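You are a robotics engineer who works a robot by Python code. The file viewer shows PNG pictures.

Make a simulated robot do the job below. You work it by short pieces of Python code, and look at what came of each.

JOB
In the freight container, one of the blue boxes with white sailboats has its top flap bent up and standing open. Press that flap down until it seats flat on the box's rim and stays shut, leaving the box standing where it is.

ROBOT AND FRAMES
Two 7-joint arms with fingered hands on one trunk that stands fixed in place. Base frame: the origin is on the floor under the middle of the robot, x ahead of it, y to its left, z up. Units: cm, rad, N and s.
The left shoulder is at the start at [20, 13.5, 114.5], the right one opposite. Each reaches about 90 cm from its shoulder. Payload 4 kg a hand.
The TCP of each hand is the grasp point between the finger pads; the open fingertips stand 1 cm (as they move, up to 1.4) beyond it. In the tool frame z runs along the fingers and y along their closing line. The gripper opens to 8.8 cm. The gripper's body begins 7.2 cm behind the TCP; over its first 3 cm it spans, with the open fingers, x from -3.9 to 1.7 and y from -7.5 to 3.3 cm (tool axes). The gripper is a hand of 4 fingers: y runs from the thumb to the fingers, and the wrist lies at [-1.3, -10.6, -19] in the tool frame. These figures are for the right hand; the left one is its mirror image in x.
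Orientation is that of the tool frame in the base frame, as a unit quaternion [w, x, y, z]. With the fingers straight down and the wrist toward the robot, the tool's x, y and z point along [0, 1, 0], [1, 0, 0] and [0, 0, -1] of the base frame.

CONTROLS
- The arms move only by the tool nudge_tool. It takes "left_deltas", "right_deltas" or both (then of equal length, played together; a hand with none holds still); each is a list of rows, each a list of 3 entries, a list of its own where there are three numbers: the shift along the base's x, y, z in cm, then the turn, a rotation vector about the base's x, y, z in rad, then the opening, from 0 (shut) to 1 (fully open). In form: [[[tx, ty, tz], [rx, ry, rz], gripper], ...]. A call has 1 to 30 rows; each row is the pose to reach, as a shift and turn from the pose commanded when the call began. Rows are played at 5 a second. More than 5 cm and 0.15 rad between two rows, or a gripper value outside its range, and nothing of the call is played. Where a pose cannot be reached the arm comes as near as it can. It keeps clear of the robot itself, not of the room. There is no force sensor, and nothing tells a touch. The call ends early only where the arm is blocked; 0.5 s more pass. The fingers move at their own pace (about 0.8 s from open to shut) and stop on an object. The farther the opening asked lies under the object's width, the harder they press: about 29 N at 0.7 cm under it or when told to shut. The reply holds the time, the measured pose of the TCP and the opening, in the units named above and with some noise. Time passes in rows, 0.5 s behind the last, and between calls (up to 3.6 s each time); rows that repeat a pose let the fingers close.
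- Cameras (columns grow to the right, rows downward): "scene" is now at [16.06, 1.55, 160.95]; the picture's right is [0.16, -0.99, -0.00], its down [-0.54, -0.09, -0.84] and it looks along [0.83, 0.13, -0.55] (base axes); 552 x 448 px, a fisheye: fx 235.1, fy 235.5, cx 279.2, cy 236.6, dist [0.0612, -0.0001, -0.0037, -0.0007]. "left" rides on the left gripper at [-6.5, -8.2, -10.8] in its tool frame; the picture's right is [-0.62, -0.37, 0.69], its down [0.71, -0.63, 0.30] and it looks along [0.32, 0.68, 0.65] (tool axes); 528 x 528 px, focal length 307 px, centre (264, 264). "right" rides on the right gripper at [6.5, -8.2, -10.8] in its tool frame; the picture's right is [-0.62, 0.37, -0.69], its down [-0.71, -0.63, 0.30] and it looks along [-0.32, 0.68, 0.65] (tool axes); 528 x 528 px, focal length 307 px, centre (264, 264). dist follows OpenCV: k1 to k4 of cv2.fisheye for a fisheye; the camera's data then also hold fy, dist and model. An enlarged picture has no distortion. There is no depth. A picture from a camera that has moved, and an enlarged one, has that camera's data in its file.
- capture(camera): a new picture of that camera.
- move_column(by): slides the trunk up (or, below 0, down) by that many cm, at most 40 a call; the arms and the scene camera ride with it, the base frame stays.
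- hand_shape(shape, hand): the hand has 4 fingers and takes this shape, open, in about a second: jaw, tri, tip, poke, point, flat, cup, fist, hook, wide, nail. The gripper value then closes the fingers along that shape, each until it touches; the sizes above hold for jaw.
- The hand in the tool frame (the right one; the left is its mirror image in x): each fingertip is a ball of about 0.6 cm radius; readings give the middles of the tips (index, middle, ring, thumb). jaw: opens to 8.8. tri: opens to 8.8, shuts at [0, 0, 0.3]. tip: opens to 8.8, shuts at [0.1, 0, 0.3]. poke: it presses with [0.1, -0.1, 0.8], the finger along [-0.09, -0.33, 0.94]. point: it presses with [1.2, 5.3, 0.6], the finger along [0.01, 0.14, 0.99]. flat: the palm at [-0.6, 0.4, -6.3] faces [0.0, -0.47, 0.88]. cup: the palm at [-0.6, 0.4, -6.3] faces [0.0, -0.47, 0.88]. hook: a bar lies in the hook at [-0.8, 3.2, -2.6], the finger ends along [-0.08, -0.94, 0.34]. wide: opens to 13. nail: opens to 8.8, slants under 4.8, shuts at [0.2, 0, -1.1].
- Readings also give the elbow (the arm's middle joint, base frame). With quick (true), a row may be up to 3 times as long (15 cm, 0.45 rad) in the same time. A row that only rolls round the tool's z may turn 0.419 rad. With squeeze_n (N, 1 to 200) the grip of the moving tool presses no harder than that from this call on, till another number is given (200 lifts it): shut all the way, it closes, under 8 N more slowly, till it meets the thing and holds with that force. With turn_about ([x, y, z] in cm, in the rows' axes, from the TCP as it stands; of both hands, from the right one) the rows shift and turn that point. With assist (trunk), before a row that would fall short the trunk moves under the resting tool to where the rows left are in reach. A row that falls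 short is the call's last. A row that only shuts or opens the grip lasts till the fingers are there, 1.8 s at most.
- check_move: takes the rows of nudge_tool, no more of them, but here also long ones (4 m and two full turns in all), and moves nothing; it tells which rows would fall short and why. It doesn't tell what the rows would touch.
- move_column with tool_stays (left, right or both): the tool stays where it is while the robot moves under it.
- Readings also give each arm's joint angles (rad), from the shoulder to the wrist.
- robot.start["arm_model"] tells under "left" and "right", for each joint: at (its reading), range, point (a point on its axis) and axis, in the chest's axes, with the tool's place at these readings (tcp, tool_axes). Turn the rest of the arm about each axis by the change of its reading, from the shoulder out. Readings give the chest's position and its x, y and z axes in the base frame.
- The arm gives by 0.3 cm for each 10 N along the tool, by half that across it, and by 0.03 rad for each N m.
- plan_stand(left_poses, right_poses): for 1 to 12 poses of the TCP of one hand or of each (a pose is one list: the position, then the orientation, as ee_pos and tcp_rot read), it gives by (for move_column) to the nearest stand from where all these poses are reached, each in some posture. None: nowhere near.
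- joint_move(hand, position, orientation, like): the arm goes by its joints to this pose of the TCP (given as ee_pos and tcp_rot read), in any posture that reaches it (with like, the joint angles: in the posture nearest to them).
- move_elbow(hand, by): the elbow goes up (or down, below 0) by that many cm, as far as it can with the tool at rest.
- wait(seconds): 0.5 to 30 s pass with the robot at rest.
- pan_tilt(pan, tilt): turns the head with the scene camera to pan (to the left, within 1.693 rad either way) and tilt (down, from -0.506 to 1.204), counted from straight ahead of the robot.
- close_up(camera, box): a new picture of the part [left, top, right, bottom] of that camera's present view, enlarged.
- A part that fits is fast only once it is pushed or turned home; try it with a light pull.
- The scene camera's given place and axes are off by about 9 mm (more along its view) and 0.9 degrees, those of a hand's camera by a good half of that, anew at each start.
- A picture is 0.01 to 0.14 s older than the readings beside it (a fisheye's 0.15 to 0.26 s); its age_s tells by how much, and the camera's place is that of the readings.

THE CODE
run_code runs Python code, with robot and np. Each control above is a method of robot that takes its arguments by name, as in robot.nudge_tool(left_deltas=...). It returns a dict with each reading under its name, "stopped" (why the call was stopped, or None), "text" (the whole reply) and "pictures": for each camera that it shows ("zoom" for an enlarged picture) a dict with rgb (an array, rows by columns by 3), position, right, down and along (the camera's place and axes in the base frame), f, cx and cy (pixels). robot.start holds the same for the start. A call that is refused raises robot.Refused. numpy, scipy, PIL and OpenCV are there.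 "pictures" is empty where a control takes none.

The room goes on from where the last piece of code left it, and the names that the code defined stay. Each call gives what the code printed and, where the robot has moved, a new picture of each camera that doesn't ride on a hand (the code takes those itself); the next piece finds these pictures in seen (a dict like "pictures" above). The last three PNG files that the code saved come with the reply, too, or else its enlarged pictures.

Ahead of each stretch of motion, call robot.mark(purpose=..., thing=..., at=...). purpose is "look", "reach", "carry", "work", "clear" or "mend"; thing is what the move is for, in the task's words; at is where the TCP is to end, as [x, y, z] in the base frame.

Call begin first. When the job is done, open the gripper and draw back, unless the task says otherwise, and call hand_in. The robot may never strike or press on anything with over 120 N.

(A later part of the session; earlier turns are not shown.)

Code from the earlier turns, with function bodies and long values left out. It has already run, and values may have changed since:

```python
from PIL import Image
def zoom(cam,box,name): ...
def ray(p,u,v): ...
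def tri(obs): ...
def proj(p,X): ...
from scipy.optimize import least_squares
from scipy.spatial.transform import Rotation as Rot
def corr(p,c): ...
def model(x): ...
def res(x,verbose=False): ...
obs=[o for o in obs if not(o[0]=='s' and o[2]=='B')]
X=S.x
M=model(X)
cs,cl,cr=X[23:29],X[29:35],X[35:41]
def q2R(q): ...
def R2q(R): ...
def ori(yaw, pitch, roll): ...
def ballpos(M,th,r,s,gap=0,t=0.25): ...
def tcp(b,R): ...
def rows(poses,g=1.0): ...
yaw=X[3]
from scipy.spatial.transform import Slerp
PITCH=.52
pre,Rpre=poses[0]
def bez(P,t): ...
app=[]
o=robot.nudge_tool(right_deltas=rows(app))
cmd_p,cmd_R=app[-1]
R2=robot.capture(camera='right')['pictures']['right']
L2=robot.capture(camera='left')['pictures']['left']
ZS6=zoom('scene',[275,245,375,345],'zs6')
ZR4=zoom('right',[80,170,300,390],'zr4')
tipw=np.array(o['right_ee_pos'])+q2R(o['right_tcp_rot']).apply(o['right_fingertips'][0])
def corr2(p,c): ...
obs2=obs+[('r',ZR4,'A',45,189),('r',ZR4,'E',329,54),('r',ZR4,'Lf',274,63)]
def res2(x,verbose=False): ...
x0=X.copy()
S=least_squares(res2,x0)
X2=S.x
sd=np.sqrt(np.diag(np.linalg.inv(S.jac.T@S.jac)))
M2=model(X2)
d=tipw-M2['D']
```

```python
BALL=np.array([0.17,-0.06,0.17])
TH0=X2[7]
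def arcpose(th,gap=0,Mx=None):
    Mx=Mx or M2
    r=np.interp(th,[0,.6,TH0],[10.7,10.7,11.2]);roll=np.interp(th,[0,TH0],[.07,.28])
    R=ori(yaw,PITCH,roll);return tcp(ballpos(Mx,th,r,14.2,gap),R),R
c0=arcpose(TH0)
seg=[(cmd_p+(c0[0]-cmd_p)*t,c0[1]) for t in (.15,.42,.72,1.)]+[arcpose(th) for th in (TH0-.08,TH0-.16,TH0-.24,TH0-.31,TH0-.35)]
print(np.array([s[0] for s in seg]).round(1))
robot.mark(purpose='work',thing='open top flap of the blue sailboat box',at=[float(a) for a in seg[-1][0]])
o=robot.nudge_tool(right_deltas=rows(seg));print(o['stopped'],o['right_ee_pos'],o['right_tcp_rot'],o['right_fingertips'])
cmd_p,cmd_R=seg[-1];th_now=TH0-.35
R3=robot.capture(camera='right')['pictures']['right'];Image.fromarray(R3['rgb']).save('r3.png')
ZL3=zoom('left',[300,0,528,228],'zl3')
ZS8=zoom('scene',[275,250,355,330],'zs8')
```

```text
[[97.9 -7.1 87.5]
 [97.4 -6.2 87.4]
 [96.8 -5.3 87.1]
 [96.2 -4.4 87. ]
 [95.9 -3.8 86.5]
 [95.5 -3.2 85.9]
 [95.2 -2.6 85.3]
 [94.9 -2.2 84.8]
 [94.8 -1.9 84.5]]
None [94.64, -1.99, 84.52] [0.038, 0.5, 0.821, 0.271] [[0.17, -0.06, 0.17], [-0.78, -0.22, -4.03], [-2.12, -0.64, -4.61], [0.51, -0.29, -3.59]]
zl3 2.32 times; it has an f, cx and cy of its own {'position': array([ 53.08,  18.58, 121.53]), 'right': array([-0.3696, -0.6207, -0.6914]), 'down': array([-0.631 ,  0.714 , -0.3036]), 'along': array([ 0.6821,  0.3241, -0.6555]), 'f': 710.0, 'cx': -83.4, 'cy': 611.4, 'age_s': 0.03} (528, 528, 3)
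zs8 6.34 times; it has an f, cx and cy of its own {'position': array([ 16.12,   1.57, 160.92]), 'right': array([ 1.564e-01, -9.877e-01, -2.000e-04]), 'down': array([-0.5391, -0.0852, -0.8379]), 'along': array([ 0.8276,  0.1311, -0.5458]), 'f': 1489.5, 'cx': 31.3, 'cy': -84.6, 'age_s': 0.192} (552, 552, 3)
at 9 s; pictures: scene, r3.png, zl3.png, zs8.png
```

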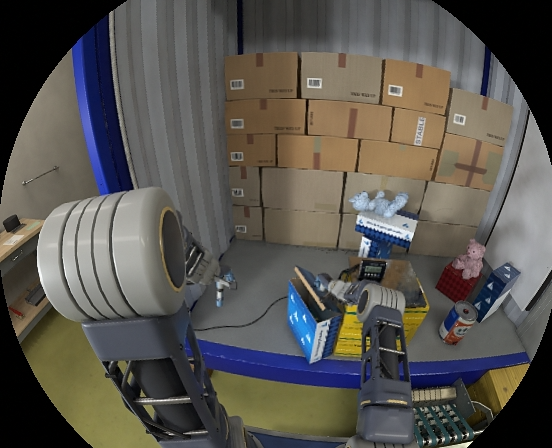

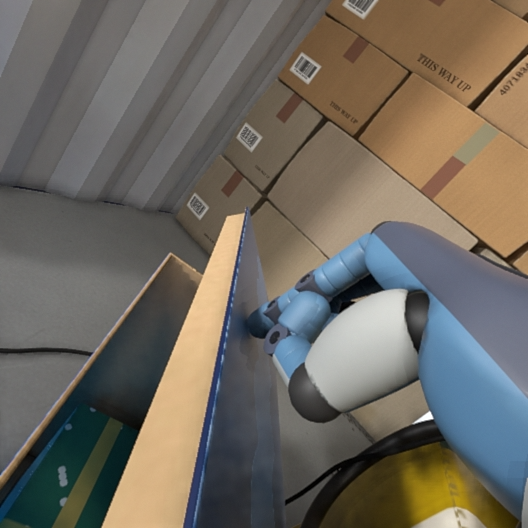

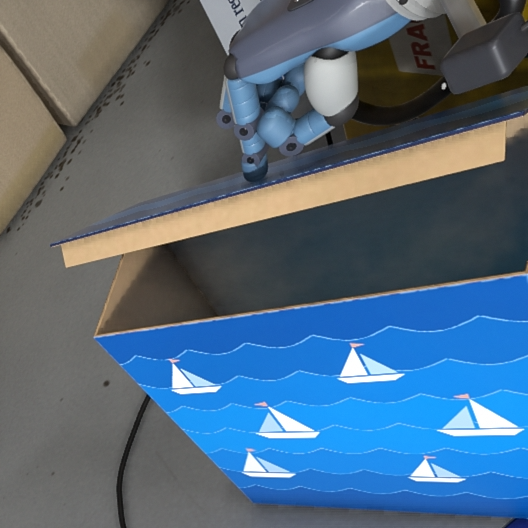

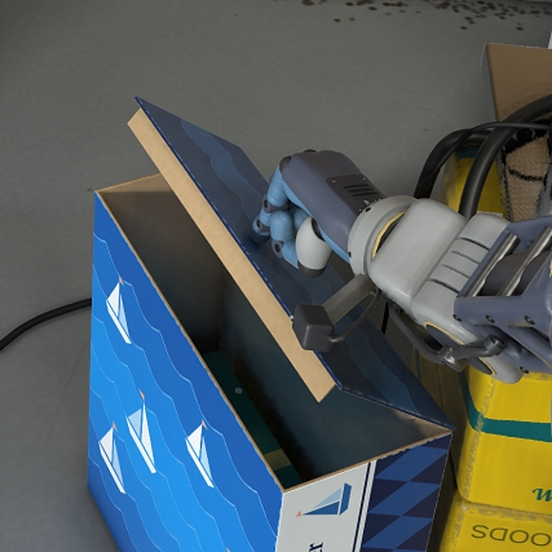

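```python
tip2=np.array(o['right_ee_pos'])+q2R(o['right_tcp_rot']).apply(o['right_fingertips'][0])
def res3(x,verbose=False):
    r=list(res2(x[:41]));y=x[:41].copy();y[7]=x[41];Mb=model(y);c=dict(s=x[23:29],l=x[29:35],r=x[35:41])
    for cam,p,n,u,v,sg in [('l',ZL3,'E',52,245,1.5),('l',ZL3,'Lf',66,267,1.5),('l',ZL3,'Ln',504,160,1.5),('s',ZS8,'E',137,97,2.5),('s',ZS8,'F',340,388,3),('s',ZS8,'Ln',319,402,2.5),('r',R3,'E',246,208,1.5),('r',R3,'A',170,253,1.5)]:
        e=proj(corr2(p,c[cam]),Mb[n])-[u,v];r+=list(e/sg)
        if verbose: print(cam,n,e.round(1))
    e=proj(corr2(ZL3,c['l']),tip2)-[255,170];r+=list(e/3)
    g=(tip2-Mb['D'])@Mb['n']-.85;r.append(g/.2)
    if verbose: print('tip',e,'gap',g,'r',(tip2-Mb['D'])@Mb['f'])
    return np.array(r)
S=least_squares(res3,np.r_[X2,.7]);X3=S.x
sd=np.sqrt(np.diag(np.linalg.inv(S.jac.T@S.jac)))
print(X3[:11].round(3),sd[:11].round(2),X3[23:].round(3),S.cost);res3(X3,True)
M3=model(X3[:41])
for k in 'ABCD': print(k,M3[k].round(2),M2[k].round(2))
```

```text
[79.608 -4.426 76.644  0.534 30.284 13.074 37.124  1.056  1.935  0.691
 13.048] [0.16 0.13 0.2  0.   0.16 0.08 0.26 0.   0.05 0.06 0.09] [-0.185  0.719  0.732  0.012 -0.003  0.     0.152 -0.272 -0.82   0.003
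  0.001  0.008 -0.322 -0.016 -0.337  0.001 -0.009  0.001  0.71 ] 21.57681949881041
l E [-0.7 -0.4]
l Lf [-0.5 -0.4]
l Ln [-0.5  0.1]
s E [-1.6  2.4]
s F [-0.3  0.3]
s Ln [-1.7  0.8]
r E [ 0.9 -1.1]
r A [-0.5 -0.7]
tip [ 2.71395971 -0.07706189] gap -0.021498662950191094 r 10.903869257101974
A [105.68  10.98  76.64] [105.79  11.14  76.66]
B [112.33  -0.28  76.64] [112.46  -0.14  76.66]
C [79.61 -4.43 76.64] [79.69 -4.31 76.66]
D [ 86.26 -15.68  76.64] [ 86.37 -15.58  76.66]
at 9 s; pictures: none, as the robot has not moved
```

```python
seg=[arcpose(th,0,M3) for th in (.66,.58,.49,.40,.31,.23,.16,.10,.05,.01)]+[arcpose(0,-.2,M3),arcpose(0,-.3,M3)]
print(np.array([s[0] for s in seg]).round(1))
robot.mark(purpose='work',thing='open top flap of the blue sailboat box',at=[float(a) for a in seg[-1][0]])
o=robot.nudge_tool(right_deltas=rows(seg));print(o['stopped'],o['right_ee_pos'],o['right_tcp_rot'],o['right_fingertips'])
cmd_p,cmd_R=seg[-1]
R4=robot.capture(camera='right')['pictures']['right'];Image.fromarray(R4['rgb']).save('r4.png')
ZL4=zoom('left',[300,0,528,228],'zl4')
ZS9=zoom('scene',[275,250,355,330],'zs9')
```

```text
[[94.5 -1.8 84.1]
 [94.2 -1.3 83.4]
 [94.  -0.9 82.6]
 [93.7 -0.4 81.7]
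 [93.5 -0.1 80.9]
 [93.4  0.2 80.1]
 [93.2  0.3 79.3]
 [93.2  0.5 78.7]
 [93.1  0.5 78.2]
 [93.1  0.6 77.8]
 [93.1  0.6 77.5]
 [93.1  0.6 77.4]]
None [93.07, 0.53, 77.95] [0.1, 0.484, 0.834, 0.244] [[0.23, 0.03, 0.34], [-0.78, -0.22, -4.03], [-2.12, -0.64, -4.61], [0.51, -0.29, -3.59]]
zl4 2.32 times; it has an f, cx and cy of its own {'position': array([ 53.06,  18.58, 121.53]), 'right': array([-0.3695, -0.6208, -0.6915]), 'down': array([-0.631 ,  0.7139, -0.3036]), 'along': array([ 0.6822,  0.3241, -0.6555]), 'f': 710.0, 'cx': -83.4, 'cy': 611.4, 'age_s': 0.04} (528, 528, 3)
zs9 6.34 times; it has an f, cx and cy of its own {'position': array([ 16.06,   1.57, 160.94]), 'right': array([ 1.564e-01, -9.877e-01, -1.000e-04]), 'down': array([-0.5388, -0.0852, -0.8381]), 'along': array([ 0.8278,  0.1311, -0.5455]), 'f': 1489.5, 'cx': 31.3, 'cy': -84.6, 'age_s': 0.202} (552, 552, 3)
at 11 s; pictures: scene, r4.png, zl4.png, zs9.png
```

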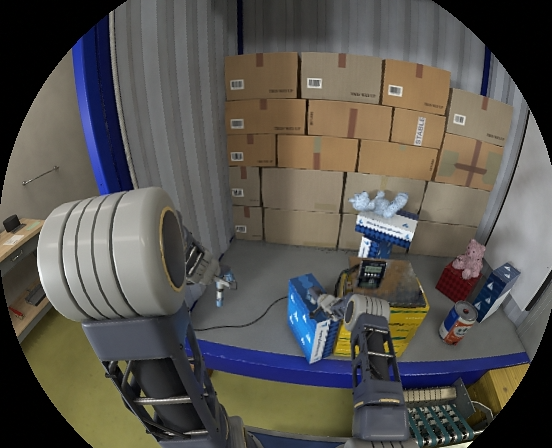

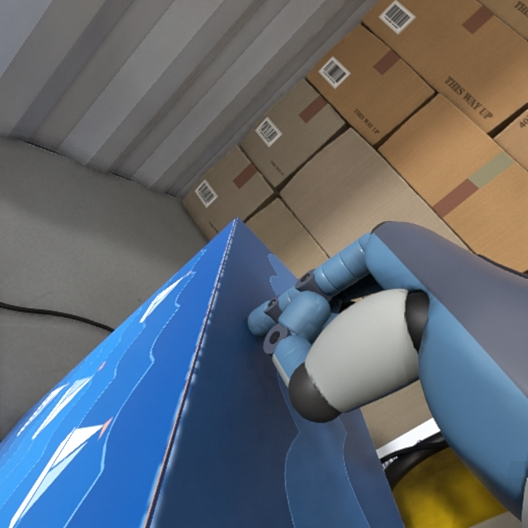

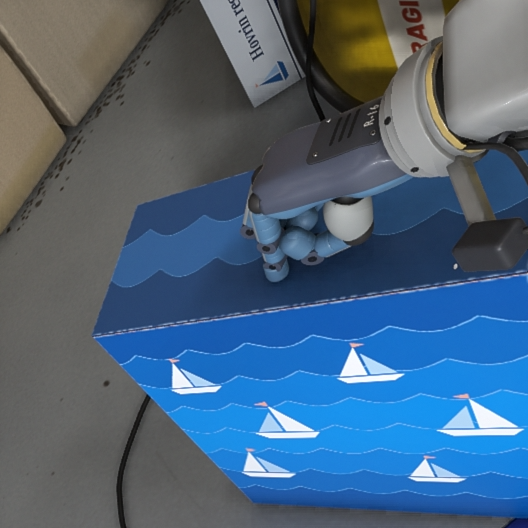

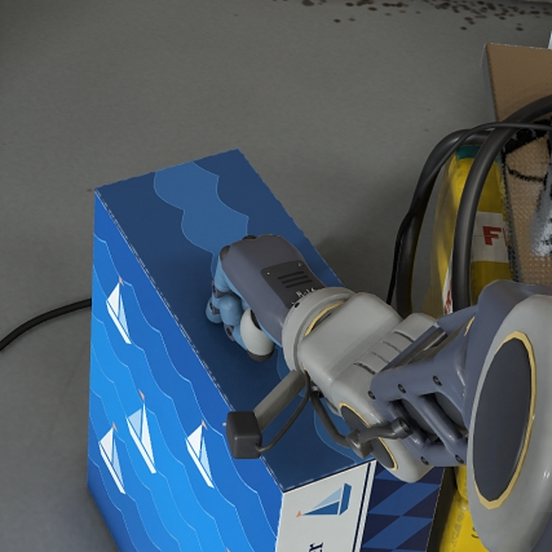

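```python
ZL5=zoom('left',[320,100,410,190],'zl5')
ZR5=zoom('right',[170,200,300,330],'zr5')
```

```text
zl5 5.87 times; it has an f, cx and cy of its own {'position': array([ 53.06,  18.58, 121.53]), 'right': array([-0.3695, -0.6208, -0.6915]), 'down': array([-0.631 ,  0.7139, -0.3036]), 'along': array([ 0.6822,  0.3241, -0.6555]), 'f': 1798.6, 'cx': -328.5, 'cy': 962.1, 'age_s': 0.04} (528, 528, 3)
zr5 4.06 times; it has an f, cx and cy of its own {'position': array([79.25, -0.59, 83.72]), 'right': array([ 0.3207, -0.5929,  0.7386]), 'down': array([ 0.0088, -0.778 , -0.6283]), 'along': array([ 0.9472,  0.208 , -0.2443]), 'f': 1245.2, 'cx': 381.8, 'cy': 259.9, 'age_s': 0.052} (528, 528, 3)
at 11 s; pictures: zl5.png, zr5.png
```

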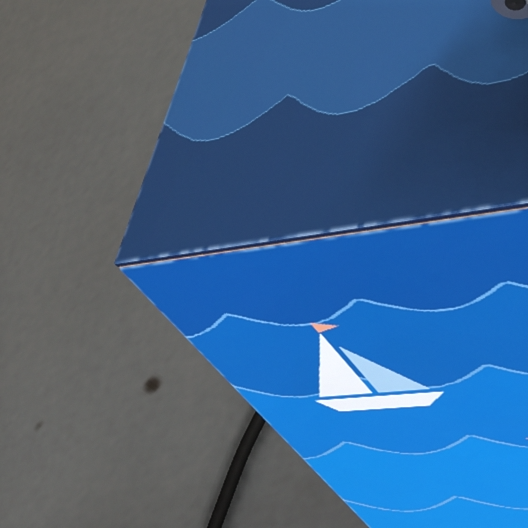

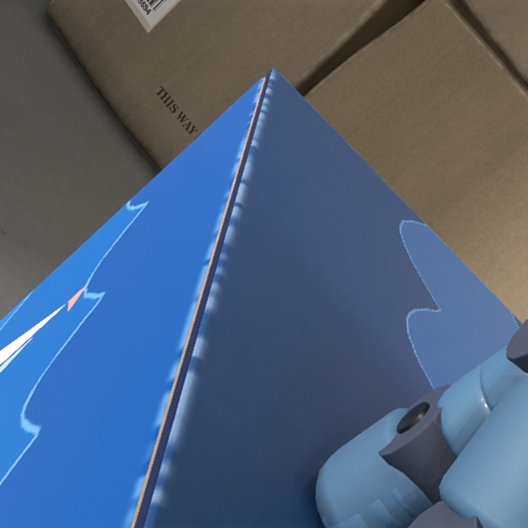

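```python
seg=[(cmd_p+np.array(d),cmd_R) for d in ([0,0,.5],[0,0,1.5],[-.3,-.1,3.],[-.9,-.3,4.6],[-1.5,-.5,5.6])]
robot.mark(purpose='clear',thing='top flap of the blue sailboat box',at=[float(a) for a in seg[-1][0]])
o=robot.nudge_tool(right_deltas=rows(seg));print(o['stopped'],o['right_ee_pos'],o['right_tcp_rot'],o['right_fingertips'])
cmd_p,cmd_R=seg[-1]
R5=robot.capture(camera='right')['pictures']['right'];Image.fromarray(R5['rgb']).save('r5.png')
ZL6=zoom('left',[320,100,410,190],'zl6')
ZS10=zoom('scene',[275,250,355,330],'zs10')
```

```text
None [91.41, 0.06, 82.95] [0.097, 0.485, 0.835, 0.241] [[0.19, 0.08, 0.24], [-0.8, -0.41, -3.99], [-2.12, -0.64, -4.61], [0.51, -0.29, -3.59]]
zl6 5.87 times; it has an f, cx and cy of its own {'position': array([ 53.08,  18.58, 121.53]), 'right': array([-0.3697, -0.6208, -0.6914]), 'down': array([-0.631 ,  0.714 , -0.3036]), 'along': array([ 0.6821,  0.3241, -0.6556]), 'f': 1798.6, 'cx': -328.5, 'cy': 962.1, 'age_s': 0.037} (528, 528, 3)
zs10 6.34 times; it has an f, cx and cy of its own {'position': array([ 16.12,   1.58, 160.92]), 'right': array([ 1.564e-01, -9.877e-01, -2.000e-04]), 'down': array([-0.5391, -0.0852, -0.8379]), 'along': array([ 0.8276,  0.1311, -0.5458]), 'f': 1489.5, 'cx': 31.3, 'cy': -84.6, 'age_s': 0.198} (552, 552, 3)
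at 13 s; pictures: scene, r5.png, zl6.png, zs10.png
```

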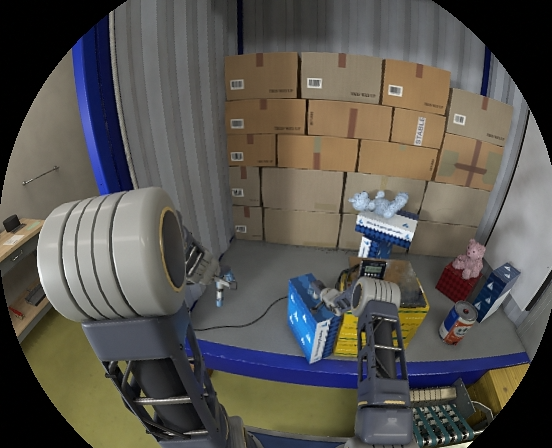

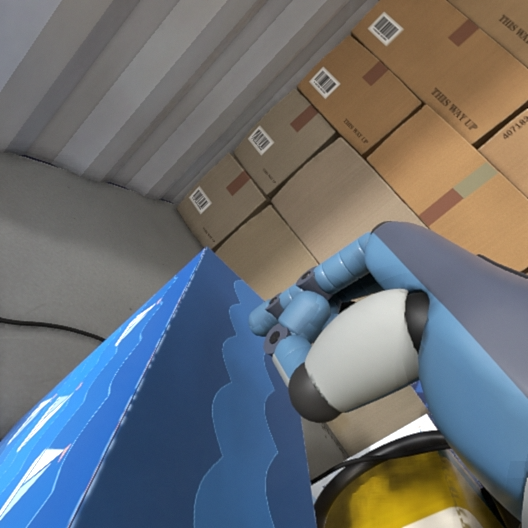

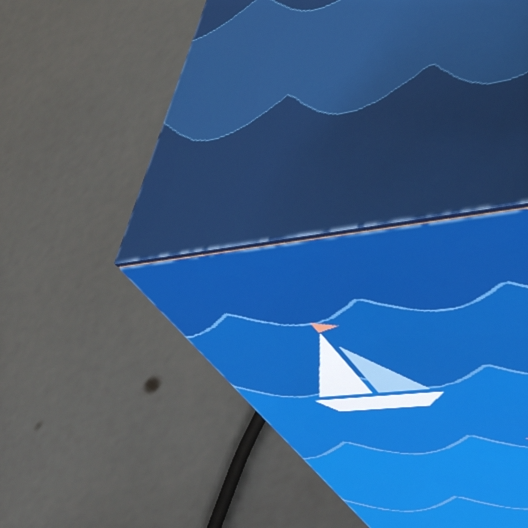

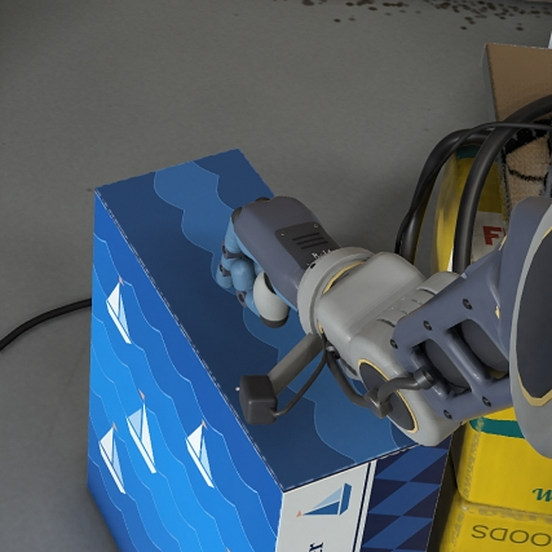

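```python
end=np.array([69.,-14,97.]);Rend=ori(.25,.25,0)
B=[cmd_p,cmd_p+np.array([-3,-1,7.]),end+np.array([8,5,-1.]),end]
sl=Slerp([0,1],Rot.concatenate([cmd_R,Rend]));N=12
seg=[(bez(B,e),sl(e)) for e in [(i/N)**2*(3-2*i/N) for i in range(1,N+1)]]
c=robot.check_move(right_deltas=rows(seg));print(c['text'])
if 'every row is in reach' in c['text']:
    robot.mark(purpose='clear',thing='blue sailboat box',at=[float(a) for a in end])
    o=robot.nudge_tool(right_deltas=rows(seg));print(o['stopped'],o['right_ee_pos'])
    cmd_p,cmd_R=seg[-1]
    o=robot.hand_shape(shape='jaw',hand='right');print(o['text'])
    ZL7=zoom('left',[320,100,410,190],'zl7')
    ZS11=zoom('scene',[260,230,380,380],'zs11')
    R6=robot.capture(camera='right')['pictures']['right'];Image.fromarray(R6['rgb']).save('r6.png')
```

```text
every row is in reach
right fingertips at the last pose, as now bent (base frame): [[69.0, -13.8, 96.8], [67.7, -15.1, 100.8], [67.7, -16.5, 101.3], [67.6, -13.8, 100.3]]
None [68.85, -14.11, 97.11]
time: 16.3
left_ee_pos: [61.31, 24.94, 110.7]
left_tcp_rot: [-0.001, 0.707, 0.707, -0.001]
left_grip_width: 8.74
left_shape: jaw
left_fingertips: [[-0.52, 4.95, 0.18], [0.85, 5.03, 0.28], [2.24, 5.02, 0.0], [0.09, -5.03, 0.13]]
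left_joint angles: [0.405, 0.115, 0.012, 2.241, 0.929, 0.29, -1.23]
left_elbow: [27.16, 16.49, 149.83]
right_ee_pos: [68.87, -14.1, 97.09]
right_tcp_rot: [0.075, 0.609, 0.783, 0.099]
right_grip_width: 7.79
right_shape: jaw
right_fingertips: [[0.4, 4.63, 0.27], [-0.9, 4.3, 0.43], [-2.4, 4.49, 0.11], [0.09, -4.65, 0.17]]
right_joint angles: [-0.199, 0.62, -0.419, 2.292, 2.464, 0.784, -2.676]
right_elbow: [43.46, -10.47, 141.79]
trunk travel left (down, up): [-60.0, 17.0]
chest position: [20.04, -0.04, 114.41]
chest axes: [[1.0, 0.0, -0.0014], [0.0, 1.0, -0.0001], [0.0014, 0.0001, 1.0]]
head pan, tilt: [0.157, 0.576]
zl7 5.87 times; it has an f, cx and cy of its own {'position': array([ 53.08,  18.58, 121.53]), 'right': array([-0.3696, -0.6207, -0.6914]), 'down': array([-0.6309,  0.714 , -0.3036]), 'along': array([ 0.6822,  0.3241, -0.6555]), 'f': 1798.6, 'cx': -328.5, 'cy': 962.1, 'age_s': 0.03} (528, 528, 3)
zs11 3.13 times; it has an f, cx and cy of its own {'position': array([ 16.08,   1.58, 160.96]), 'right': array([ 1.564e-01, -9.877e-01, -1.000e-04]), 'down': array([-0.5389, -0.0852, -0.838 ]), 'along': array([ 0.8277,  0.1311, -0.5456]), 'f': 736.4, 'cx': 122.7, 'cy': 21.7, 'age_s': 0.192} (552, 552, 3)
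at 16 s; pictures: scene, zl7.png, zs11.png, r6.png
```

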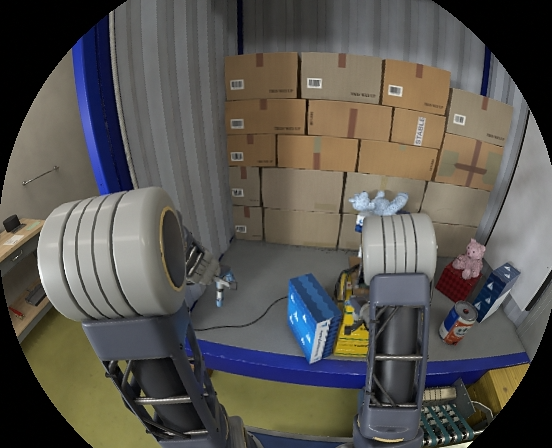

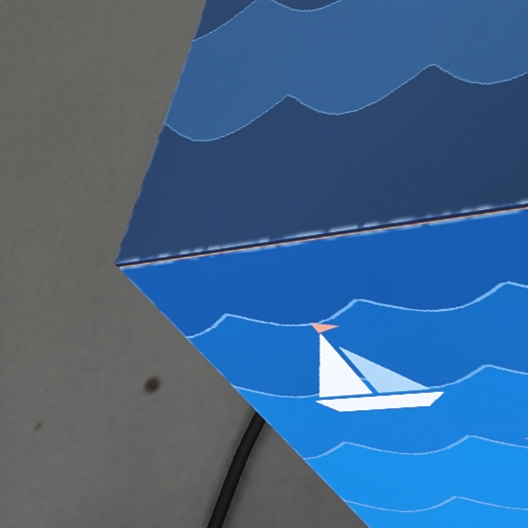

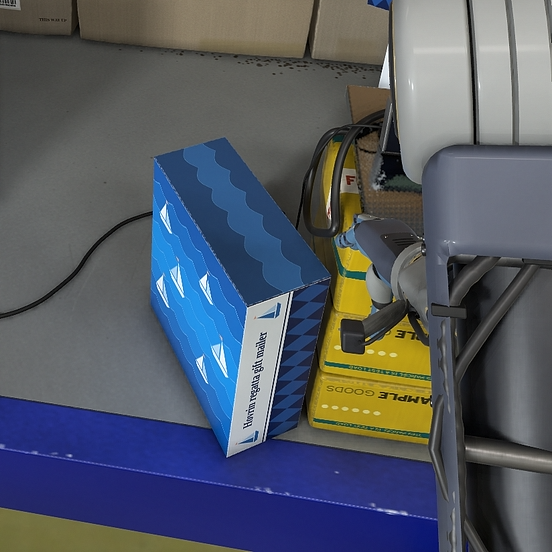

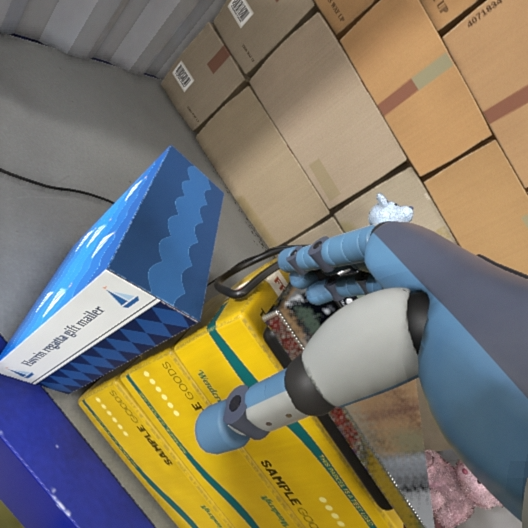

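Request:
hand_in()

```text
Handed in.
```

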